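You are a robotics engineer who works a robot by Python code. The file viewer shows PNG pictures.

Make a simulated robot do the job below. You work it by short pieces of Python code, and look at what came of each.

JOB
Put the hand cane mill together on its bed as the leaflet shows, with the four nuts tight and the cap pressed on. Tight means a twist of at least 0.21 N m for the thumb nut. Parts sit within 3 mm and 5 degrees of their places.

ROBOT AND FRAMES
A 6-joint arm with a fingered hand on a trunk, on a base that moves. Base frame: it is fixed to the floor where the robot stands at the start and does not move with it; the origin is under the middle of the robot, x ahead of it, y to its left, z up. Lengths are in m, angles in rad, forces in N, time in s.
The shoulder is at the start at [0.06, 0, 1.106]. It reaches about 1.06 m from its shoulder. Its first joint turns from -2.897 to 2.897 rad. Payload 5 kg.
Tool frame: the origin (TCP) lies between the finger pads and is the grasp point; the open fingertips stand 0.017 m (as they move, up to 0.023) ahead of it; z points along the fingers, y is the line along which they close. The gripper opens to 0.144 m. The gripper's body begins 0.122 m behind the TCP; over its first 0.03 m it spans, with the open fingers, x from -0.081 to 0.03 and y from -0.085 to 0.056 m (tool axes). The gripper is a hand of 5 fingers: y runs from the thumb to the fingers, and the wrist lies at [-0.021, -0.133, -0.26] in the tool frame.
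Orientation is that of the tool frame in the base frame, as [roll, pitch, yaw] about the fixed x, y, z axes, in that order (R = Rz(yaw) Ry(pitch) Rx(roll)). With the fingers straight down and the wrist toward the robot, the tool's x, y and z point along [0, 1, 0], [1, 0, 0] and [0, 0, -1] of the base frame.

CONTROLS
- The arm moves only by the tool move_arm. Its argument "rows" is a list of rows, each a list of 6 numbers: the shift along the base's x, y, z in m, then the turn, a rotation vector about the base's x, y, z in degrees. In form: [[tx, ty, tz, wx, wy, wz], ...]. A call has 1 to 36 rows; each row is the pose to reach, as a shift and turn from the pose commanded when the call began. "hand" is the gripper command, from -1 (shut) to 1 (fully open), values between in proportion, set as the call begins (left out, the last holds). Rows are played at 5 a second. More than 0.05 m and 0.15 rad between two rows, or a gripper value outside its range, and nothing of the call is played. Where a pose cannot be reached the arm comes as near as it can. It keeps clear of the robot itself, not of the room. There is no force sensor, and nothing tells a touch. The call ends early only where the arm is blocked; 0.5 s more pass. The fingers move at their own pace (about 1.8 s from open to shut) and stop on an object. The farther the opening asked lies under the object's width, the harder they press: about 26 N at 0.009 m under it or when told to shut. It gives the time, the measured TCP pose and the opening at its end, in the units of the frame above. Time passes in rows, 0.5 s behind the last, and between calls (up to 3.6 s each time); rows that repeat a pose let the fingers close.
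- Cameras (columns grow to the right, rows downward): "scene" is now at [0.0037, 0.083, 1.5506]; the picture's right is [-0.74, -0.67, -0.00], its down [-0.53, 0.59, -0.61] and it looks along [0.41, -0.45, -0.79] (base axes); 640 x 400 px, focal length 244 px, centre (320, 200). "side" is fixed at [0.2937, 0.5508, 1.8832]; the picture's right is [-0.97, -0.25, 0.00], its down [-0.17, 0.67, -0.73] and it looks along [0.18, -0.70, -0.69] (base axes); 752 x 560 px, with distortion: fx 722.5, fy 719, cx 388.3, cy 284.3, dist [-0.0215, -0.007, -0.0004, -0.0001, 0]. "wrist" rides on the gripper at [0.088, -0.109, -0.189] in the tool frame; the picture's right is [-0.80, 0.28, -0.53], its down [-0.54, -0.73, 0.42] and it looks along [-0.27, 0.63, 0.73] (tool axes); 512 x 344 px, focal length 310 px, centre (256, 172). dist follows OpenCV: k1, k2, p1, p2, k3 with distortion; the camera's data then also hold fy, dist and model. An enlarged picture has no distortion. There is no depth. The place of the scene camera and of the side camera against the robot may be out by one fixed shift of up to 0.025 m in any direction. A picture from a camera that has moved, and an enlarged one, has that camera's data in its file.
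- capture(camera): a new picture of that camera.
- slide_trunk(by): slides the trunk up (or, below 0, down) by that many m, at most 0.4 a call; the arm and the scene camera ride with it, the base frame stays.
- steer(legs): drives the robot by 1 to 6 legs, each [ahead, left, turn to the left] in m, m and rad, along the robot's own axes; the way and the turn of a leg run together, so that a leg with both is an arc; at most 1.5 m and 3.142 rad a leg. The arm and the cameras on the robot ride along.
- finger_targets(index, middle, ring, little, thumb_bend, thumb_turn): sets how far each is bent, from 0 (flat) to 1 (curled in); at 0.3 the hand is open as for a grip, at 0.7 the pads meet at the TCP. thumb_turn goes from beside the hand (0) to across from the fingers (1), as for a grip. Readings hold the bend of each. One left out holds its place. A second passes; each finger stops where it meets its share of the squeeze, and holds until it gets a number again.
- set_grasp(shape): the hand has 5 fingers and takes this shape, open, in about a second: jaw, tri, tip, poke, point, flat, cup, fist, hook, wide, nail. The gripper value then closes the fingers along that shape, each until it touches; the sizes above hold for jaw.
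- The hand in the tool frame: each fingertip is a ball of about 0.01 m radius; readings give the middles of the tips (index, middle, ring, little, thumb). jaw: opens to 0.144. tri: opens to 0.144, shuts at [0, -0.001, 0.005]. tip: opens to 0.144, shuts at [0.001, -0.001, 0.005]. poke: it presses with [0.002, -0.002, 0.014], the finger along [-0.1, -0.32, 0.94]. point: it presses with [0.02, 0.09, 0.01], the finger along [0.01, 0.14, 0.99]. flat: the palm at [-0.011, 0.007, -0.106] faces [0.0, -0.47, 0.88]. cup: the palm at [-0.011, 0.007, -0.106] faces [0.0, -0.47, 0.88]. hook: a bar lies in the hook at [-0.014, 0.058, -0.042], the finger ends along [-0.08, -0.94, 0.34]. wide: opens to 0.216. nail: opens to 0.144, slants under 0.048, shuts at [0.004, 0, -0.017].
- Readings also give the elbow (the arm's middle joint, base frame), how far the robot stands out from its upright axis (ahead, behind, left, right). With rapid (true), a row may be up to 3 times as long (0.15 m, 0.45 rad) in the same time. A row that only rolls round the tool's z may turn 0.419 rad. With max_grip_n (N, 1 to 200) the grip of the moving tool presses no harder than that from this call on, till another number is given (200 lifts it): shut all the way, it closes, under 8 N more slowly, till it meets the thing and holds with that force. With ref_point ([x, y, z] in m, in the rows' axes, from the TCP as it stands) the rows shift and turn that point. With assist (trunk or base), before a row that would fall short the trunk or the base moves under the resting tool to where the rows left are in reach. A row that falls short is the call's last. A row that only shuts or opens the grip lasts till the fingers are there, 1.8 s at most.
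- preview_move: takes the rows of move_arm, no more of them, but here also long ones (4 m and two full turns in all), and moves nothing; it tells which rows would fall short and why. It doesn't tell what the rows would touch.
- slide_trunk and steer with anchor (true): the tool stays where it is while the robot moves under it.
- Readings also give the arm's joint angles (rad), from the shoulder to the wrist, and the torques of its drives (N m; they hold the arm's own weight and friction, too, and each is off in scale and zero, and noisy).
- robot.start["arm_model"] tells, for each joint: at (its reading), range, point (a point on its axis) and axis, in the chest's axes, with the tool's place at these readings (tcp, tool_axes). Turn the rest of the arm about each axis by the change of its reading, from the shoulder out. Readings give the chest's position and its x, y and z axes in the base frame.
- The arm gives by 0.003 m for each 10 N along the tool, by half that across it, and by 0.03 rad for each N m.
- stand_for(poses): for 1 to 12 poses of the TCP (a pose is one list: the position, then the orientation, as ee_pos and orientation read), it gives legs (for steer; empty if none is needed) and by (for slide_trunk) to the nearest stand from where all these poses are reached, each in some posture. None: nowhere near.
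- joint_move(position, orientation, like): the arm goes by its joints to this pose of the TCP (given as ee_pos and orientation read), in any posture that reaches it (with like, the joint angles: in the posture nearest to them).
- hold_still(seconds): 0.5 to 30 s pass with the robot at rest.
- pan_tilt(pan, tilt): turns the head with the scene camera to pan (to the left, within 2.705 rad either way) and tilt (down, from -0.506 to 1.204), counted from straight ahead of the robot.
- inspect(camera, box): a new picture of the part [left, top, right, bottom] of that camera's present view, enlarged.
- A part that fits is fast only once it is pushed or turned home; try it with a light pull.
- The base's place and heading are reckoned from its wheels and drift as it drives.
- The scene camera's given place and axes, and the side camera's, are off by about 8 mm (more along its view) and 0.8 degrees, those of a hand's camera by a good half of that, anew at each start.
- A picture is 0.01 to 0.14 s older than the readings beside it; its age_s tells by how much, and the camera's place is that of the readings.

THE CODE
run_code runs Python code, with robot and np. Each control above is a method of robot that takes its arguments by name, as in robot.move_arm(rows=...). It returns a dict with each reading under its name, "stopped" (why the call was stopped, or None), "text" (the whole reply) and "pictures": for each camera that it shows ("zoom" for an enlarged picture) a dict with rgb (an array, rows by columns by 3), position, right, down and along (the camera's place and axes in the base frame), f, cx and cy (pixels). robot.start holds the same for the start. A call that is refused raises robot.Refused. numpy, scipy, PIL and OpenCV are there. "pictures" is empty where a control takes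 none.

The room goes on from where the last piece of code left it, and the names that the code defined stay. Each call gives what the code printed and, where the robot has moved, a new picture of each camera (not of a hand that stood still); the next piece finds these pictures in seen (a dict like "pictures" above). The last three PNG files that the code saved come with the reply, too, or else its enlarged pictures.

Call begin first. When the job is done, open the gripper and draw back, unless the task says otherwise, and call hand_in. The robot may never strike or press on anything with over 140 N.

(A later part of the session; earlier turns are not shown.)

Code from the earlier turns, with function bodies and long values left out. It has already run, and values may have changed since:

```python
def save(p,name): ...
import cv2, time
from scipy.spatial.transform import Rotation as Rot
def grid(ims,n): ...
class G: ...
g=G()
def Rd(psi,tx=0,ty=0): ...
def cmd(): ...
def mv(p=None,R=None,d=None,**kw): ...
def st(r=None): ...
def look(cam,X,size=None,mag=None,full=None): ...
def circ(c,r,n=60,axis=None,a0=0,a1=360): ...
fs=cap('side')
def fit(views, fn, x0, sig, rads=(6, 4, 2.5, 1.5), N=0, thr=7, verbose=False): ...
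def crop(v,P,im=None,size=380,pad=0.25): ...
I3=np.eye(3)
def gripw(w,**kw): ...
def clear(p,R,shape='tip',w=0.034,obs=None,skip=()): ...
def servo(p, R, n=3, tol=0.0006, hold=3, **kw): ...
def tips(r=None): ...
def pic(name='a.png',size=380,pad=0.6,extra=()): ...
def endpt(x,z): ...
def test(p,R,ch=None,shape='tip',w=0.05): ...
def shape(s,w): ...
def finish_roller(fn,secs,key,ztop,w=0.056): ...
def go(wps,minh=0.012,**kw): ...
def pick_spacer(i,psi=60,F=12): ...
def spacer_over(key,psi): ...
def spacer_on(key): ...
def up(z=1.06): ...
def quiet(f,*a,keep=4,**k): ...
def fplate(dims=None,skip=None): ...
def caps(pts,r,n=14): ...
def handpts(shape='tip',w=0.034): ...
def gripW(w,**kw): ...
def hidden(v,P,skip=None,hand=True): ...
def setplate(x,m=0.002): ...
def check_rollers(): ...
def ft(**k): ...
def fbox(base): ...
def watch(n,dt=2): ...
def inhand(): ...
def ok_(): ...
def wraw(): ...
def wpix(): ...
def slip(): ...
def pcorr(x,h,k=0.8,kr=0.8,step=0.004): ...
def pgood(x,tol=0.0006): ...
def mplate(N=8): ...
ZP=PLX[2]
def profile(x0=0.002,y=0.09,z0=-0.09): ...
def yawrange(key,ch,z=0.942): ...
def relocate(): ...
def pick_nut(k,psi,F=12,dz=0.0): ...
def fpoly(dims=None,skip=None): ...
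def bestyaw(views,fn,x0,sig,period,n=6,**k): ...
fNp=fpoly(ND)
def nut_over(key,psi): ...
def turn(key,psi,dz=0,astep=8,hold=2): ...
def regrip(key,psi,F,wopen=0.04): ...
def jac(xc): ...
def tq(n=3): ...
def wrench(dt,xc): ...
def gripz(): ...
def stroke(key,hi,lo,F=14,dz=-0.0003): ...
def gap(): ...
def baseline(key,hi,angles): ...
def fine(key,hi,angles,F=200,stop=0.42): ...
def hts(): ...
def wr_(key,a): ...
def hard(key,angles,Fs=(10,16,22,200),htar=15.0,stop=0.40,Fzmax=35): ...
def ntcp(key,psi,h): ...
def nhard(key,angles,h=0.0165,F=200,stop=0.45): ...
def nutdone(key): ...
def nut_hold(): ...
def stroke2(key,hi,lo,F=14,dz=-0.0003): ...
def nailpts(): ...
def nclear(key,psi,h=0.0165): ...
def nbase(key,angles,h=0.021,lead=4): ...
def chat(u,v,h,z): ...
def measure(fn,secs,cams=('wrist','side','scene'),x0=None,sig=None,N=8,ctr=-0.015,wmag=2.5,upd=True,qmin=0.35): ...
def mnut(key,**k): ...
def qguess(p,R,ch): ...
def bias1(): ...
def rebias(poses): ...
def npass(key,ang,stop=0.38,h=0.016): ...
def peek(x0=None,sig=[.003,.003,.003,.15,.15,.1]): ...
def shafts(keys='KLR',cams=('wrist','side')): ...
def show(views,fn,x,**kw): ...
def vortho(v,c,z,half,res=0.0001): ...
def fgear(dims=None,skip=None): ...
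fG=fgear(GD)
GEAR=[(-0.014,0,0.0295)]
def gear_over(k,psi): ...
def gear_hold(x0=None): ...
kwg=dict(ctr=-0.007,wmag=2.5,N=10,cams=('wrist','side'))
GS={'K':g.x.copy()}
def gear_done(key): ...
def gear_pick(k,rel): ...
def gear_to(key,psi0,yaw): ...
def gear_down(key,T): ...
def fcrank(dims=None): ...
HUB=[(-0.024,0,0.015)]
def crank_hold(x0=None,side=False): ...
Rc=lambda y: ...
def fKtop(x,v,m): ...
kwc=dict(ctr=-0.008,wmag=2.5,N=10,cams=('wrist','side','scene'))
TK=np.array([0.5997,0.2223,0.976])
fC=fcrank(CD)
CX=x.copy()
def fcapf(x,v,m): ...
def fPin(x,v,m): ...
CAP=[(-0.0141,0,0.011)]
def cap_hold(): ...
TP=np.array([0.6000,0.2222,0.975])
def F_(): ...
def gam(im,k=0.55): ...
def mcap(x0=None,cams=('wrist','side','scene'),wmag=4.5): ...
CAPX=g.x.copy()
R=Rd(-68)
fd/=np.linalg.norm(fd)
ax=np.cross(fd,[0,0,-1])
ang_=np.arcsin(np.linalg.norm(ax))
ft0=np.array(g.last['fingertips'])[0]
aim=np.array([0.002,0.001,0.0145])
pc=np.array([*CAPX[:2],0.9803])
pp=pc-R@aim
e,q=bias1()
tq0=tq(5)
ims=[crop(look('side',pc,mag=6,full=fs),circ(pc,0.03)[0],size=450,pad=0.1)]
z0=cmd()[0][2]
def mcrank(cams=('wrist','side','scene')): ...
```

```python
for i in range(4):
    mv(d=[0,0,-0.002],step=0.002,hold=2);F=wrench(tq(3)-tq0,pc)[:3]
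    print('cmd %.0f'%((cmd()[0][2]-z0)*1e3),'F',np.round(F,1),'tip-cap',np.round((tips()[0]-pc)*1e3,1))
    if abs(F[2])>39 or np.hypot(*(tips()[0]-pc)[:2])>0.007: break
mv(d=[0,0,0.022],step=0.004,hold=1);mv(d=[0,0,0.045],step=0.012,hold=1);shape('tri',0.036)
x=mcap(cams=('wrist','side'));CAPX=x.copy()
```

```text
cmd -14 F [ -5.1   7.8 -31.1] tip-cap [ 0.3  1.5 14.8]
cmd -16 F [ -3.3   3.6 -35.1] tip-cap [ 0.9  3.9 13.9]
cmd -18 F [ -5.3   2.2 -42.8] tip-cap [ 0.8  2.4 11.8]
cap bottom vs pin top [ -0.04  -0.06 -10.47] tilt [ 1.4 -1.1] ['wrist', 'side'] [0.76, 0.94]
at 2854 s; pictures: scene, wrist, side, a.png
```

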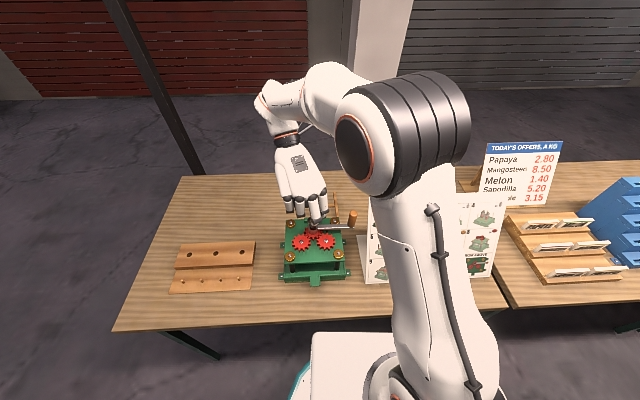

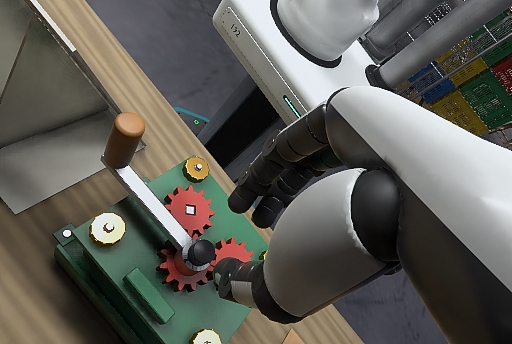

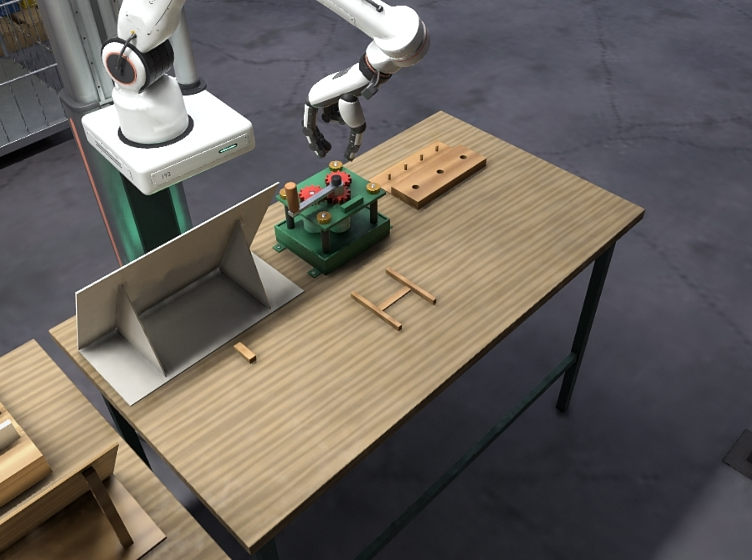

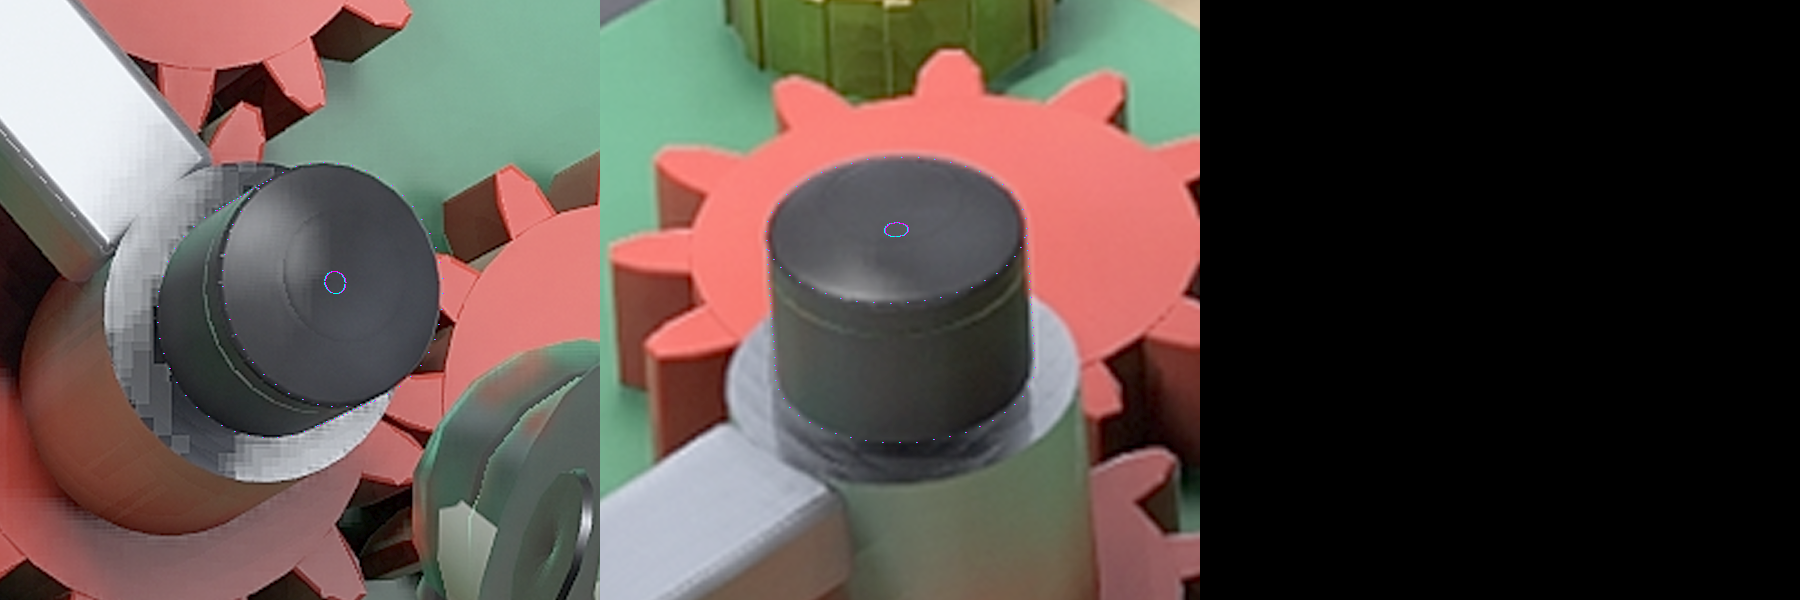

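```python
R=Rd(-78);pt=np.array([*CAPX[:2],0.9765+0.005])+R@[0.0008,-0.0005,0];g.off[:]=0
print(clear(pt,R,'tri',0.036,skip=('shaftK','hub')))
servo(pt+[0,0,0.02],R,n=1,step=0.01);print(servo(pt,R,n=2,step=0.004));print(np.round((tips()-CAPX[:3])[[0,1,4]]*1e3,1).tolist())
tq0=tq(4)
mv(hand=-1,max_grip_n=3,hold=10);print('shut',g.last['width'],np.round((tips()-CAPX[:3])[[0,1,4]]*1e3,1).tolist(),F_())
ims=[crop(look('side',pc,mag=6,full=fs),circ(pc-[0,0,0.008],0.025)[0],size=450,pad=0.1)]
for i in range(3):
    mv(d=[0,0,0.0015],step=0.0008,hold=2);print(g.last['width'],np.round((tips()-CAPX[:3])[[0,1,4],2]*1e3,1),F_())
    ims.append(crop(look('side',pc,mag=6,full=fs),circ(pc-[0,0,0.008],0.025)[0],size=450,pad=0.1))
save(gam(grid(ims,4),0.7),'a.png')
```

```text
(np.float64(0.009804868627857672), 'arm0')
[-0.0012 -0.0016 -0.0018]
[[19.0, -22.3, -1.3], [-3.7, -27.8, -1.4], [-3.9, 32.0, 0.6]]
shut 0.013 [[17.4, -9.5, -1.5], [-5.5, -18.0, -1.8], [-2.3, 22.8, 0.5]] [-0.4  1.2  0.4]
0.0131 [-1.2 -1.   0.9] [-0.6  0.8  2.1]
0.0131 [0.  0.2 2.2] [-0.9  1.   3.5]
0.0135 [1.1 1.3 3.3] [-0.8  0.7  2.7]
at 2871 s; pictures: scene, wrist, side, a.png
```

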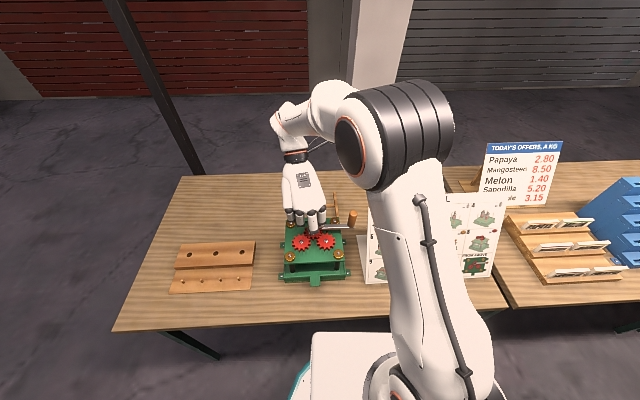

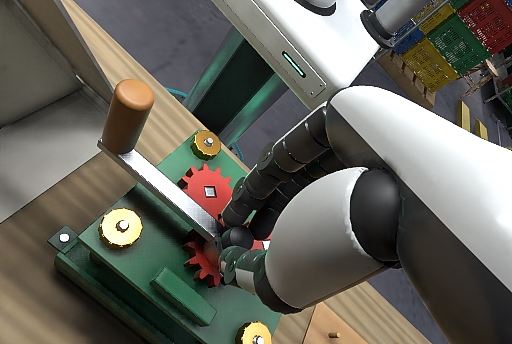

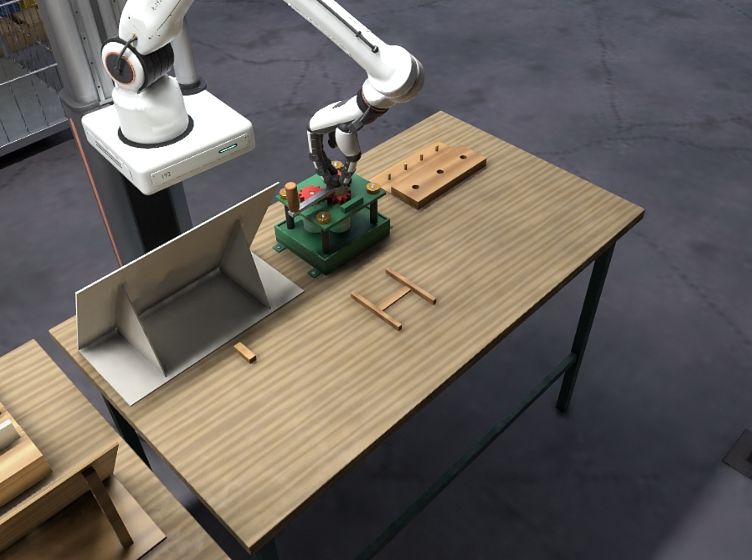

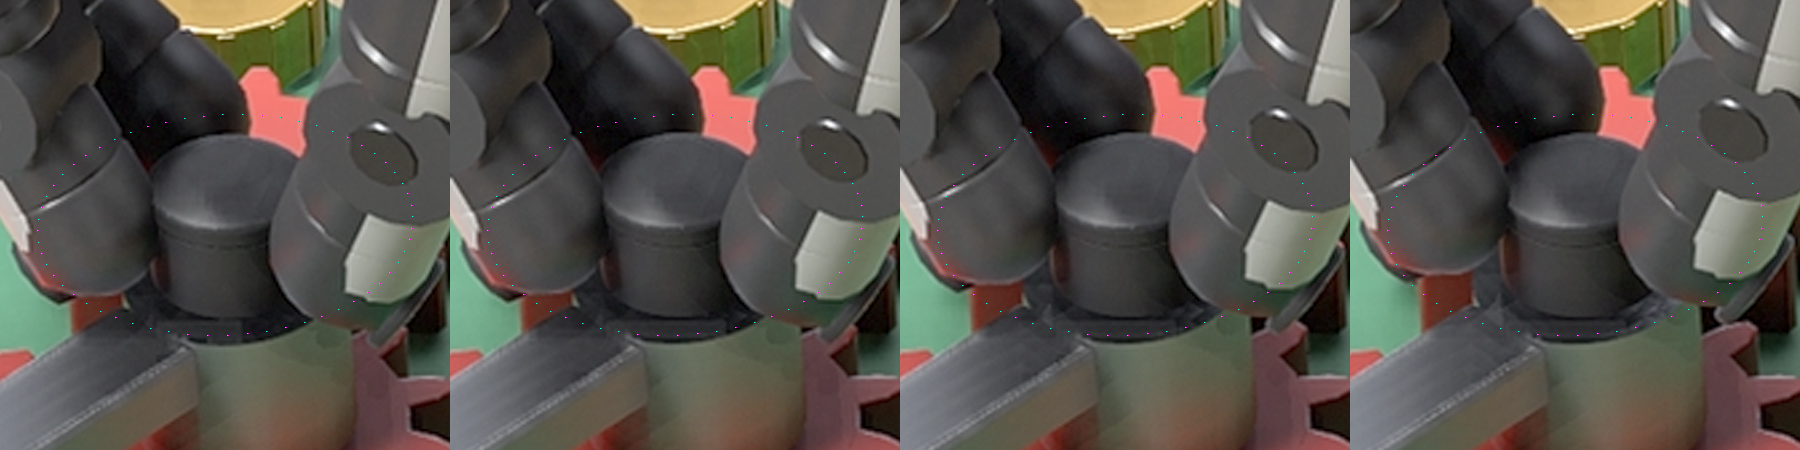

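```python
gripw(0.04,hold=6,max_grip_n=12);mv(d=[0,0,0.07],step=0.01)
go([([0.56,0.20,1.09],Rd(-40)),([0.50,0.13,1.08],Rd(5))],step=0.02,hold=3)
x=mcap(cams=('wrist','side'));CAPX=x.copy();xx=mcrank(cams=('wrist','side'))
for key in 'KLR':
    keep=g.marks.pop('gear'+key);x=measure(fG,GEAR,x0=GS[key],upd=False,**dict(kwg,cams=('wrist','side')));g.marks['gear'+key]=keep
    print('gear',key,np.round((x[:2]-{'K':[0.6,0.222],'L':[0.5625,0.1845],'R':[0.6375,0.1845]}[key])*1e3,1),'gap %.2f'%((x[2]-0.014-ZP)*1e3),np.round(np.degrees(x[3:5]),1),'yaw %.1f'%(np.degrees(x[5])%90),g.q)
for key in ('FL','FR','BL','BR'):
    keep=g.solids.pop('nut'+key);g.nx=np.r_[keep[0],0,0,0];v=look('side',g.nx[:3],mag=6,full=fs);x=bestyaw([v],fNp,g.nx,[.0003,.0003,.002,0,0,.1],30,rads=(4,2.5,1.5));g.solids['nut'+key]=keep
    print('nut',key,'gap %.2f'%((x[2]-0.0118-ZP)*1e3),'yaw %.1f'%(np.degrees(x[5])%30),g.q)
a=look('side',[0.62,0.2,0.91],mag=4,full=fs);b=look('wrist',[0.62,0.2,0.91],mag=1.7)
save(grid([cv2.resize(a.rgb,(900,670),interpolation=cv2.INTER_CUBIC),cv2.resize(b.rgb,(900,670),interpolation=cv2.INTER_CUBIC)],2),'c.png')
```

```text
cap bottom vs pin top [  0.05   0.28 -10.11] tilt [ 0.8 -0.8] ['wrist', 'side'] [0.79, 0.97]
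crank: hub bottom vs gear top [-0.44  0.38  0.88] [-0.27  2.63  0.13] [0.89, 0.9]
gear K [-0.7  0. ] gap 0.17 [-0.4  0.3] yaw 89.8 [0.96, 0.95]
gear L [-0.3  0.1] gap -0.01 [-0.1  0.1] yaw 46.3 [0.98, 0.82]
gear R [ 0.6 -0.6] gap 0.21 [ 0.3 -0.1] yaw 47.1 [0.97, 0.95]
nut FL gap 0.20 yaw 21.8 [0.86]
nut FR gap -0.03 yaw 20.3 [0.44]
nut BL gap -0.00 yaw 24.0 [0.86]
nut BR gap 0.23 yaw 9.3 [0.87]
at 2879 s; pictures: scene, wrist, side, a.png, b.png, c.png
```

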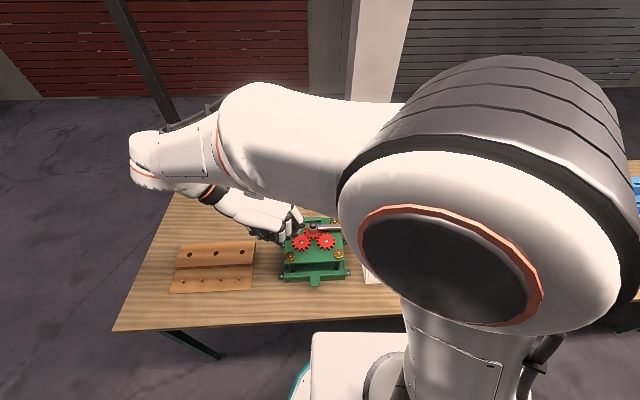

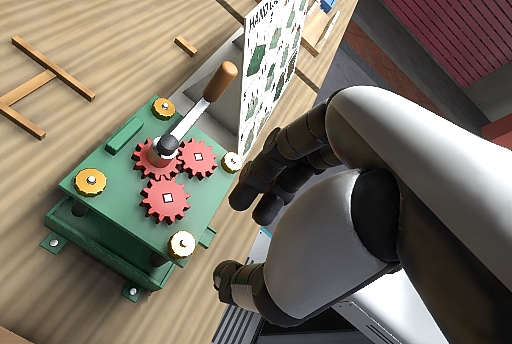

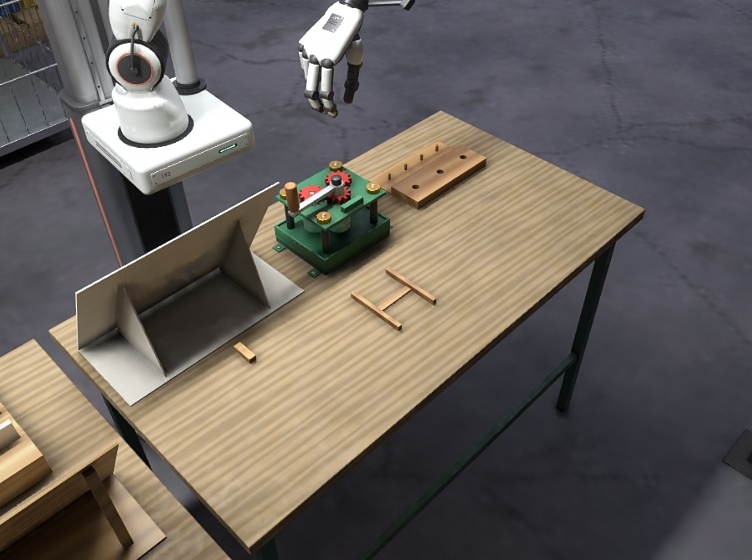

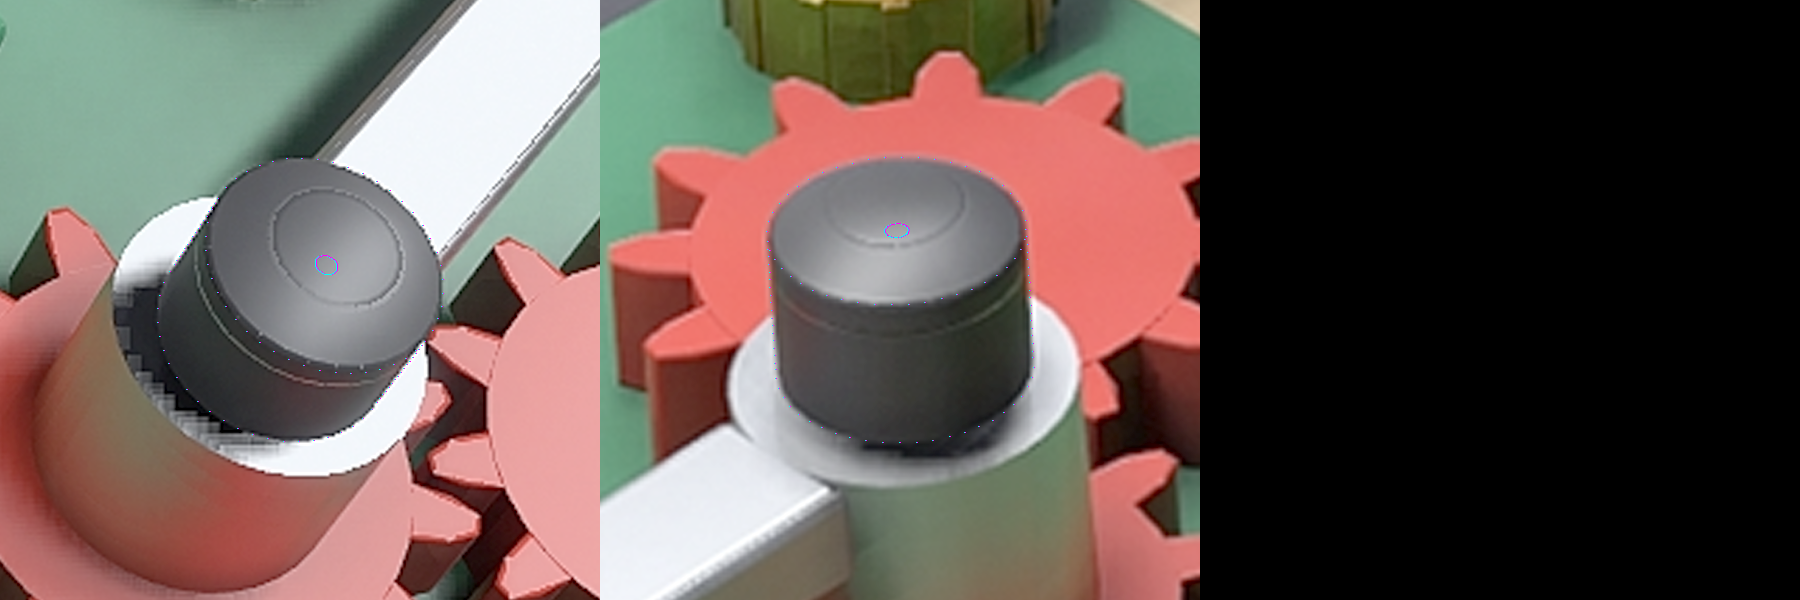

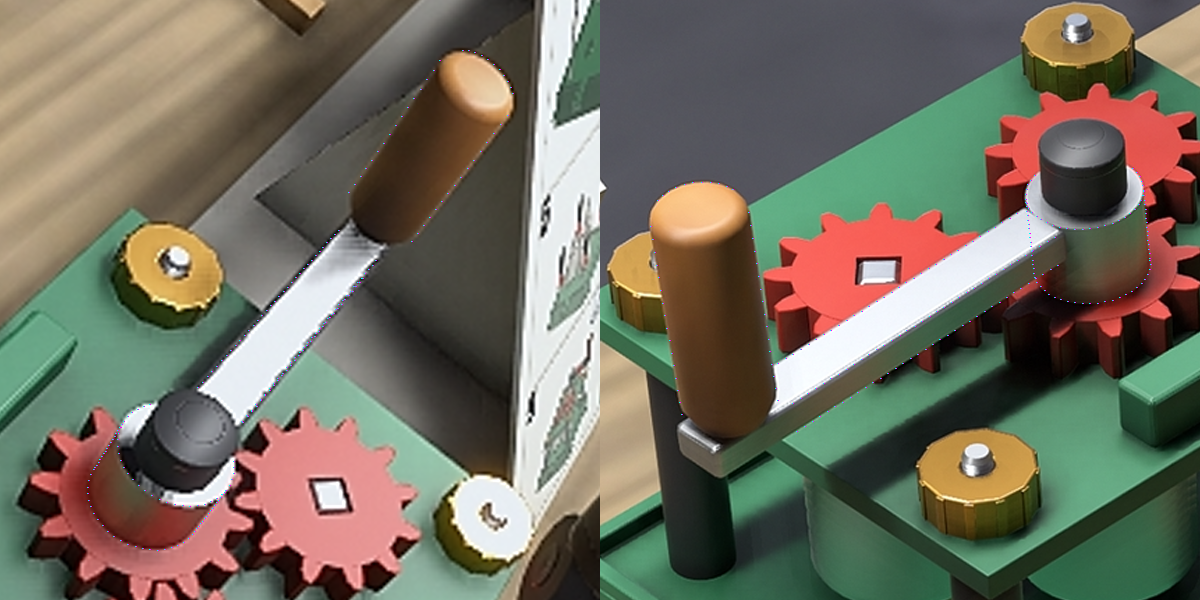

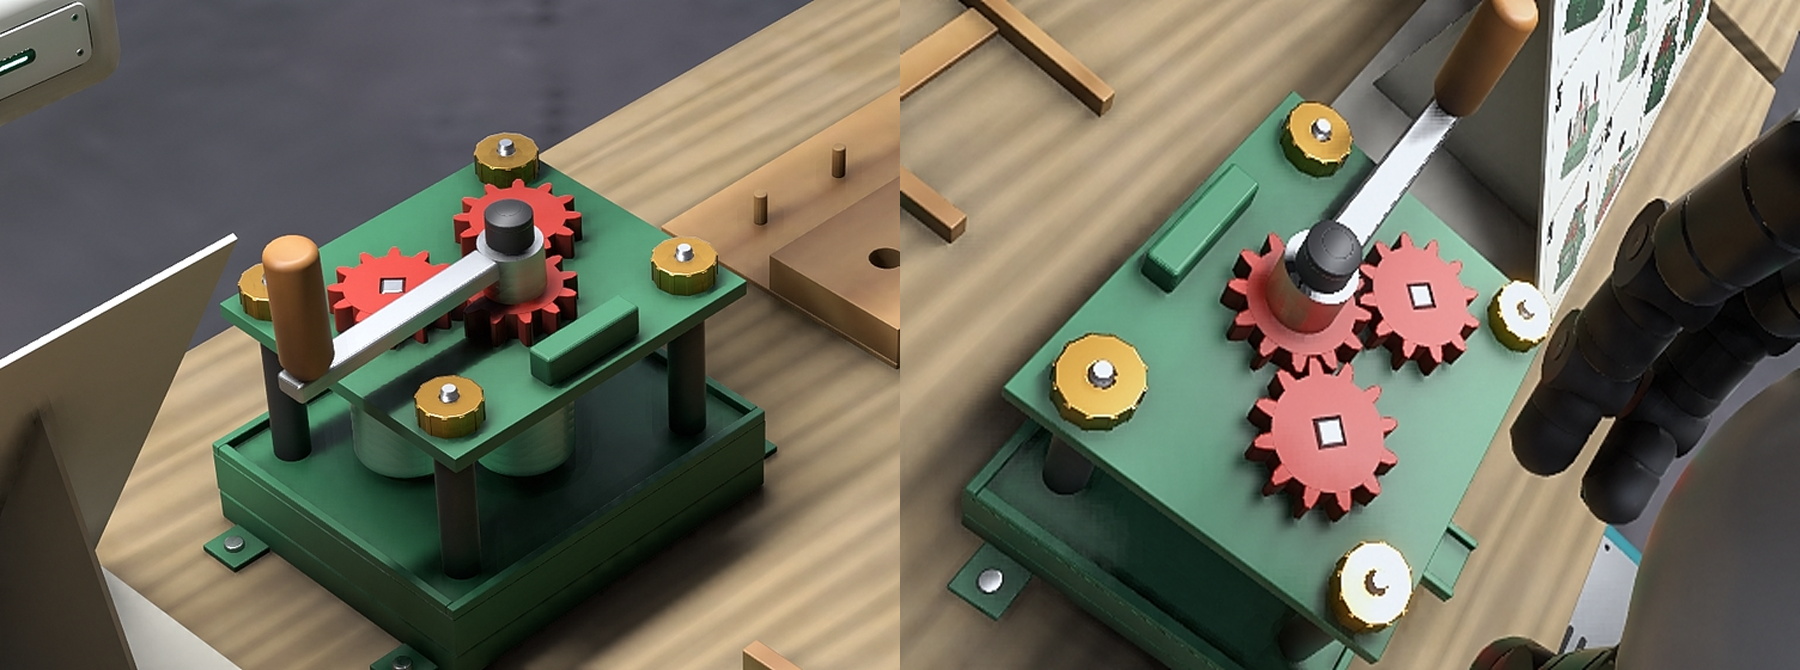

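```python
keep=g.solids.pop('nutBL');g.nx=np.r_[keep[0],0,0,np.radians(21)];mnut('BL');g.solids['nutBL']=keep
go([([0.46,0.10,1.16],Rd(30)),([0.38,0.0,1.20],Rd(60))],step=0.025,hold=2)
shape('jaw',0.144);g.last=robot.hold_still(seconds=5);st()
s0=robot.start['pictures']['side']['rgb'];s1=robot.capture(camera='side')['pictures']['side']['rgb']
save(np.hstack([cv2.resize(s0,None,fx=1.22,fy=1.22,interpolation=cv2.INTER_CUBIC),cv2.resize(s1,None,fx=1.22,fy=1.22,interpolation=cv2.INTER_CUBIC)]),'a.png')
a=look('scene',[0.62,0.19,0.90],mag=5.5);save(cv2.resize(a.rgb,None,fx=1.8,fy=1.8,interpolation=cv2.INTER_CUBIC),'b.png')
```

```text
BL gap -0.08 mm, yaw 24.9, in hand 20.1 psi 4.8 ['si'] [0.71, 0.84] w 0.04
t2890 p [0.3797 0.0019 1.1986] psi 59.9 err mm [-0.3  1.9 -1.4] deg [ 0.06  0.03 -0.06] w 0.1378 q [-1.44 -0.02  0.    1.83 -1.22  1.91  1.36] chest z 1.1639
at 2892 s; pictures: scene, wrist, side, a.png, b.png
```

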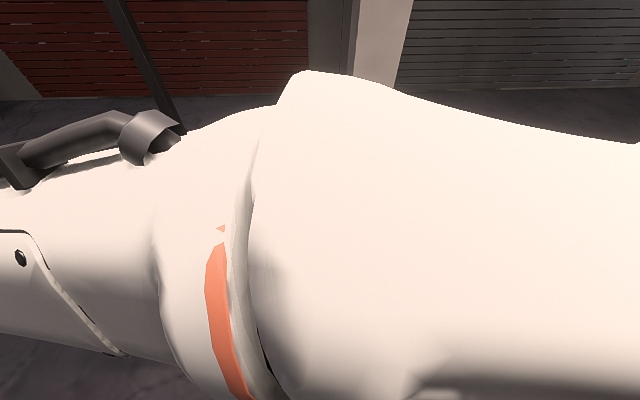

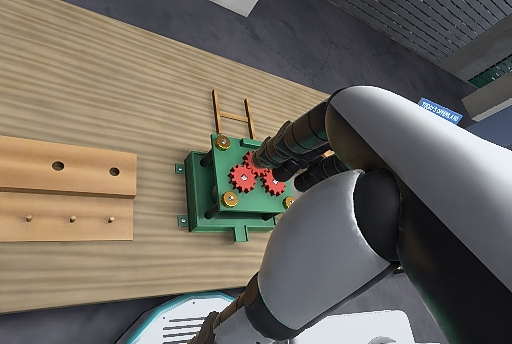

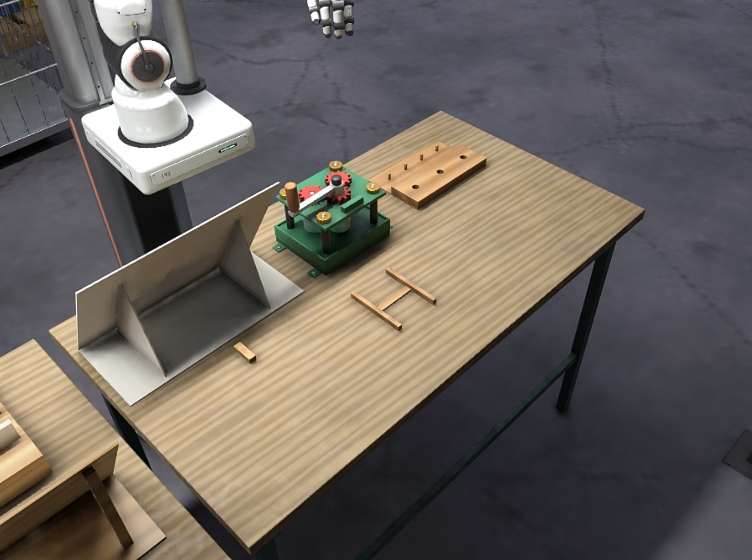

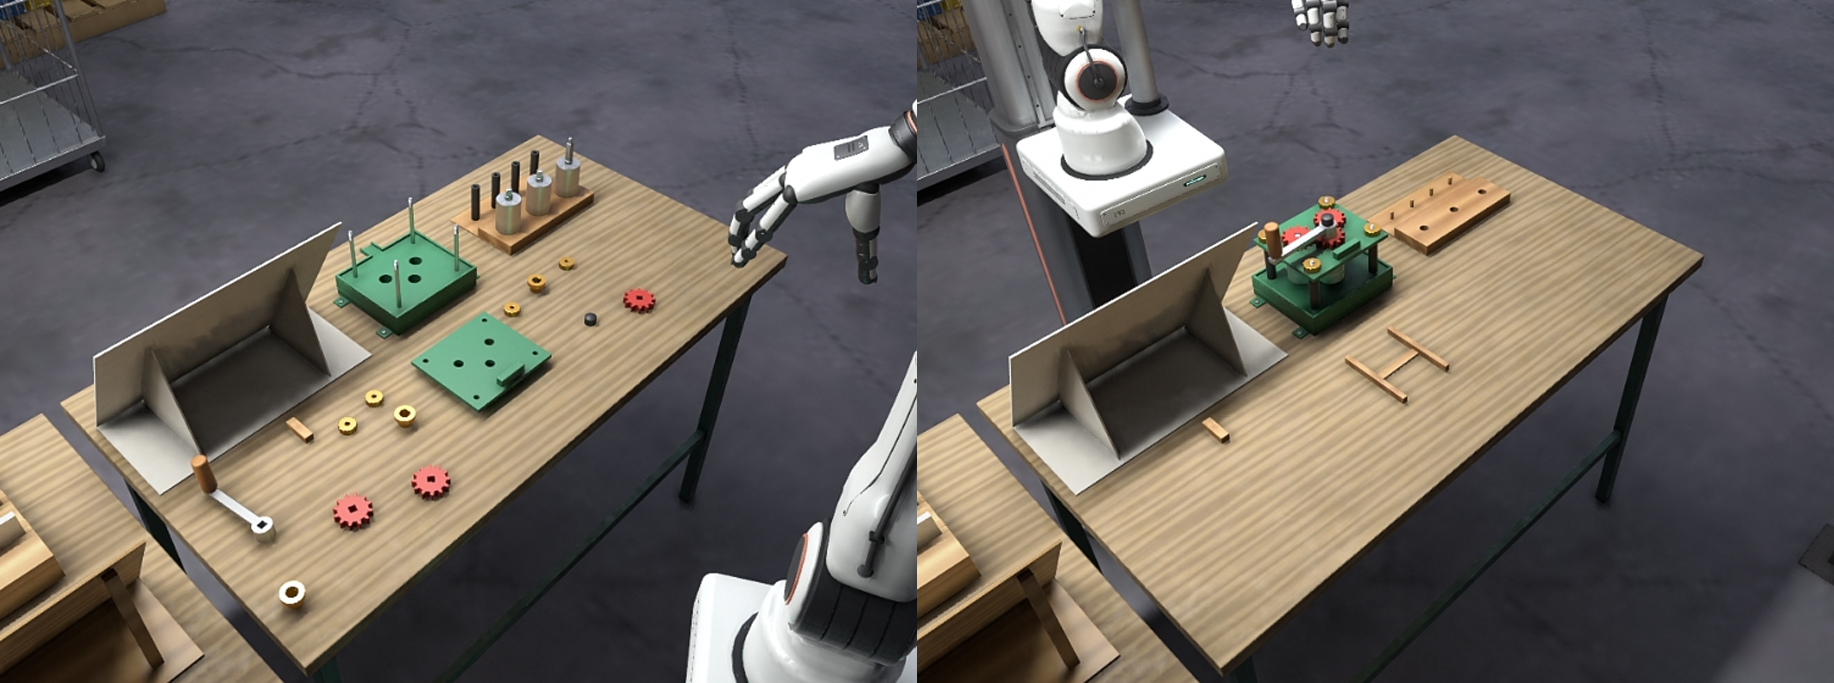

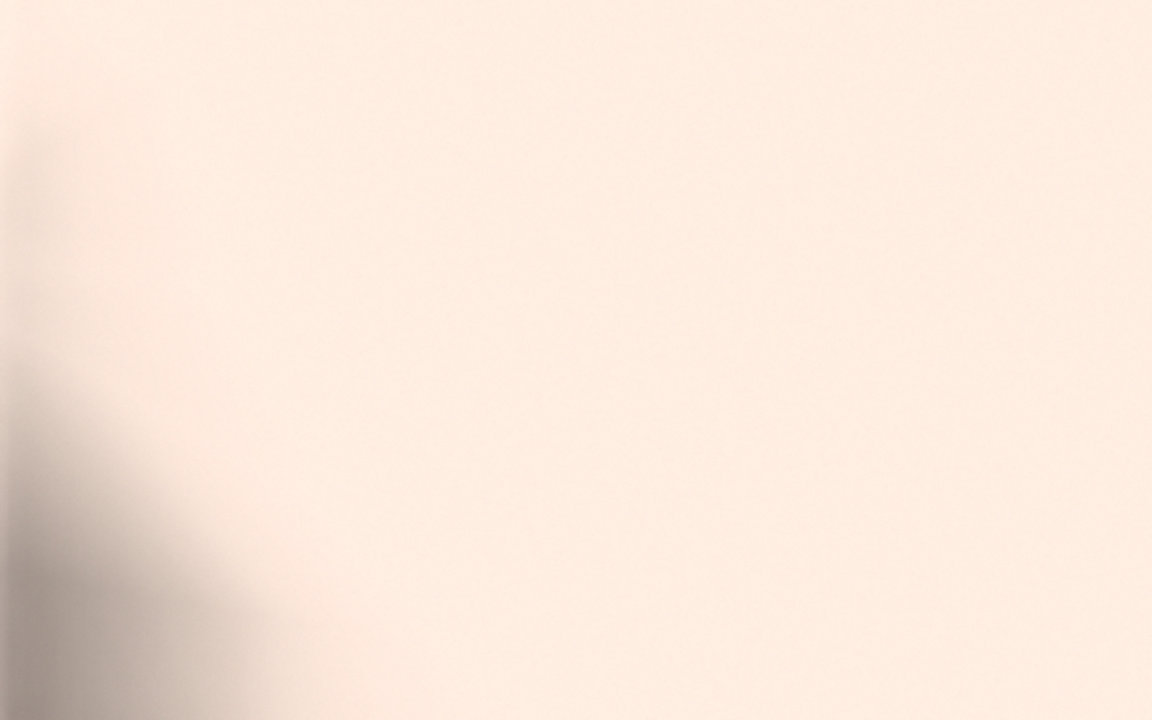

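```python
import glob,os
fs_=sorted(glob.glob('**/*_zoom.png',recursive=True));print(os.getcwd(),len(fs_),fs_[:3])
x=np.r_[keep[0],0,0,np.radians(20.8)];v=look('side',x[:3],mag=6,full=fs);k_=g.solids.pop('nutBL')
ims=[]
for a in (20.8,24.9):
    x[5]=np.radians(a);y=fit([v],fNp,x,[.0003,.0003,.001,0,0,.1],rads=(3,2,1.5));print(a,'->',np.degrees(y[5]),g.q);ims.append(crop(v,fNp(x,v,None)[0],size=380,pad=0.6))
g.solids['nutBL']=k_
save(grid([np.zeros_like(ims[0]),ims[0],ims[1]],3),'a.png')
```

```text
/workdir/runs/start0 1500 ['pics/002_zoom.png', 'pics/003_zoom.png', 'pics/004_zoom.png']
20.8 -> 22.80255135839911 [0.84]
24.9 -> 23.144736791508546 [0.81]
at 2894 s; pictures: a.png
```

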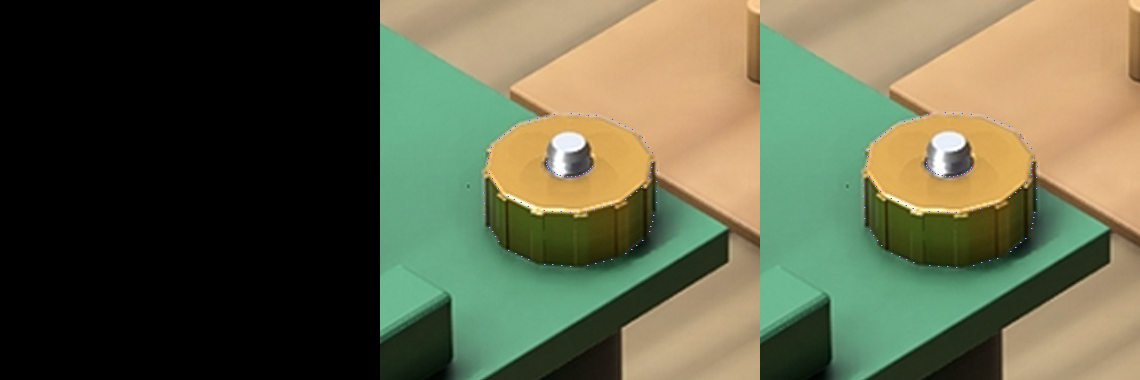

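Request:
hand_in()

```text
Handed in.
```

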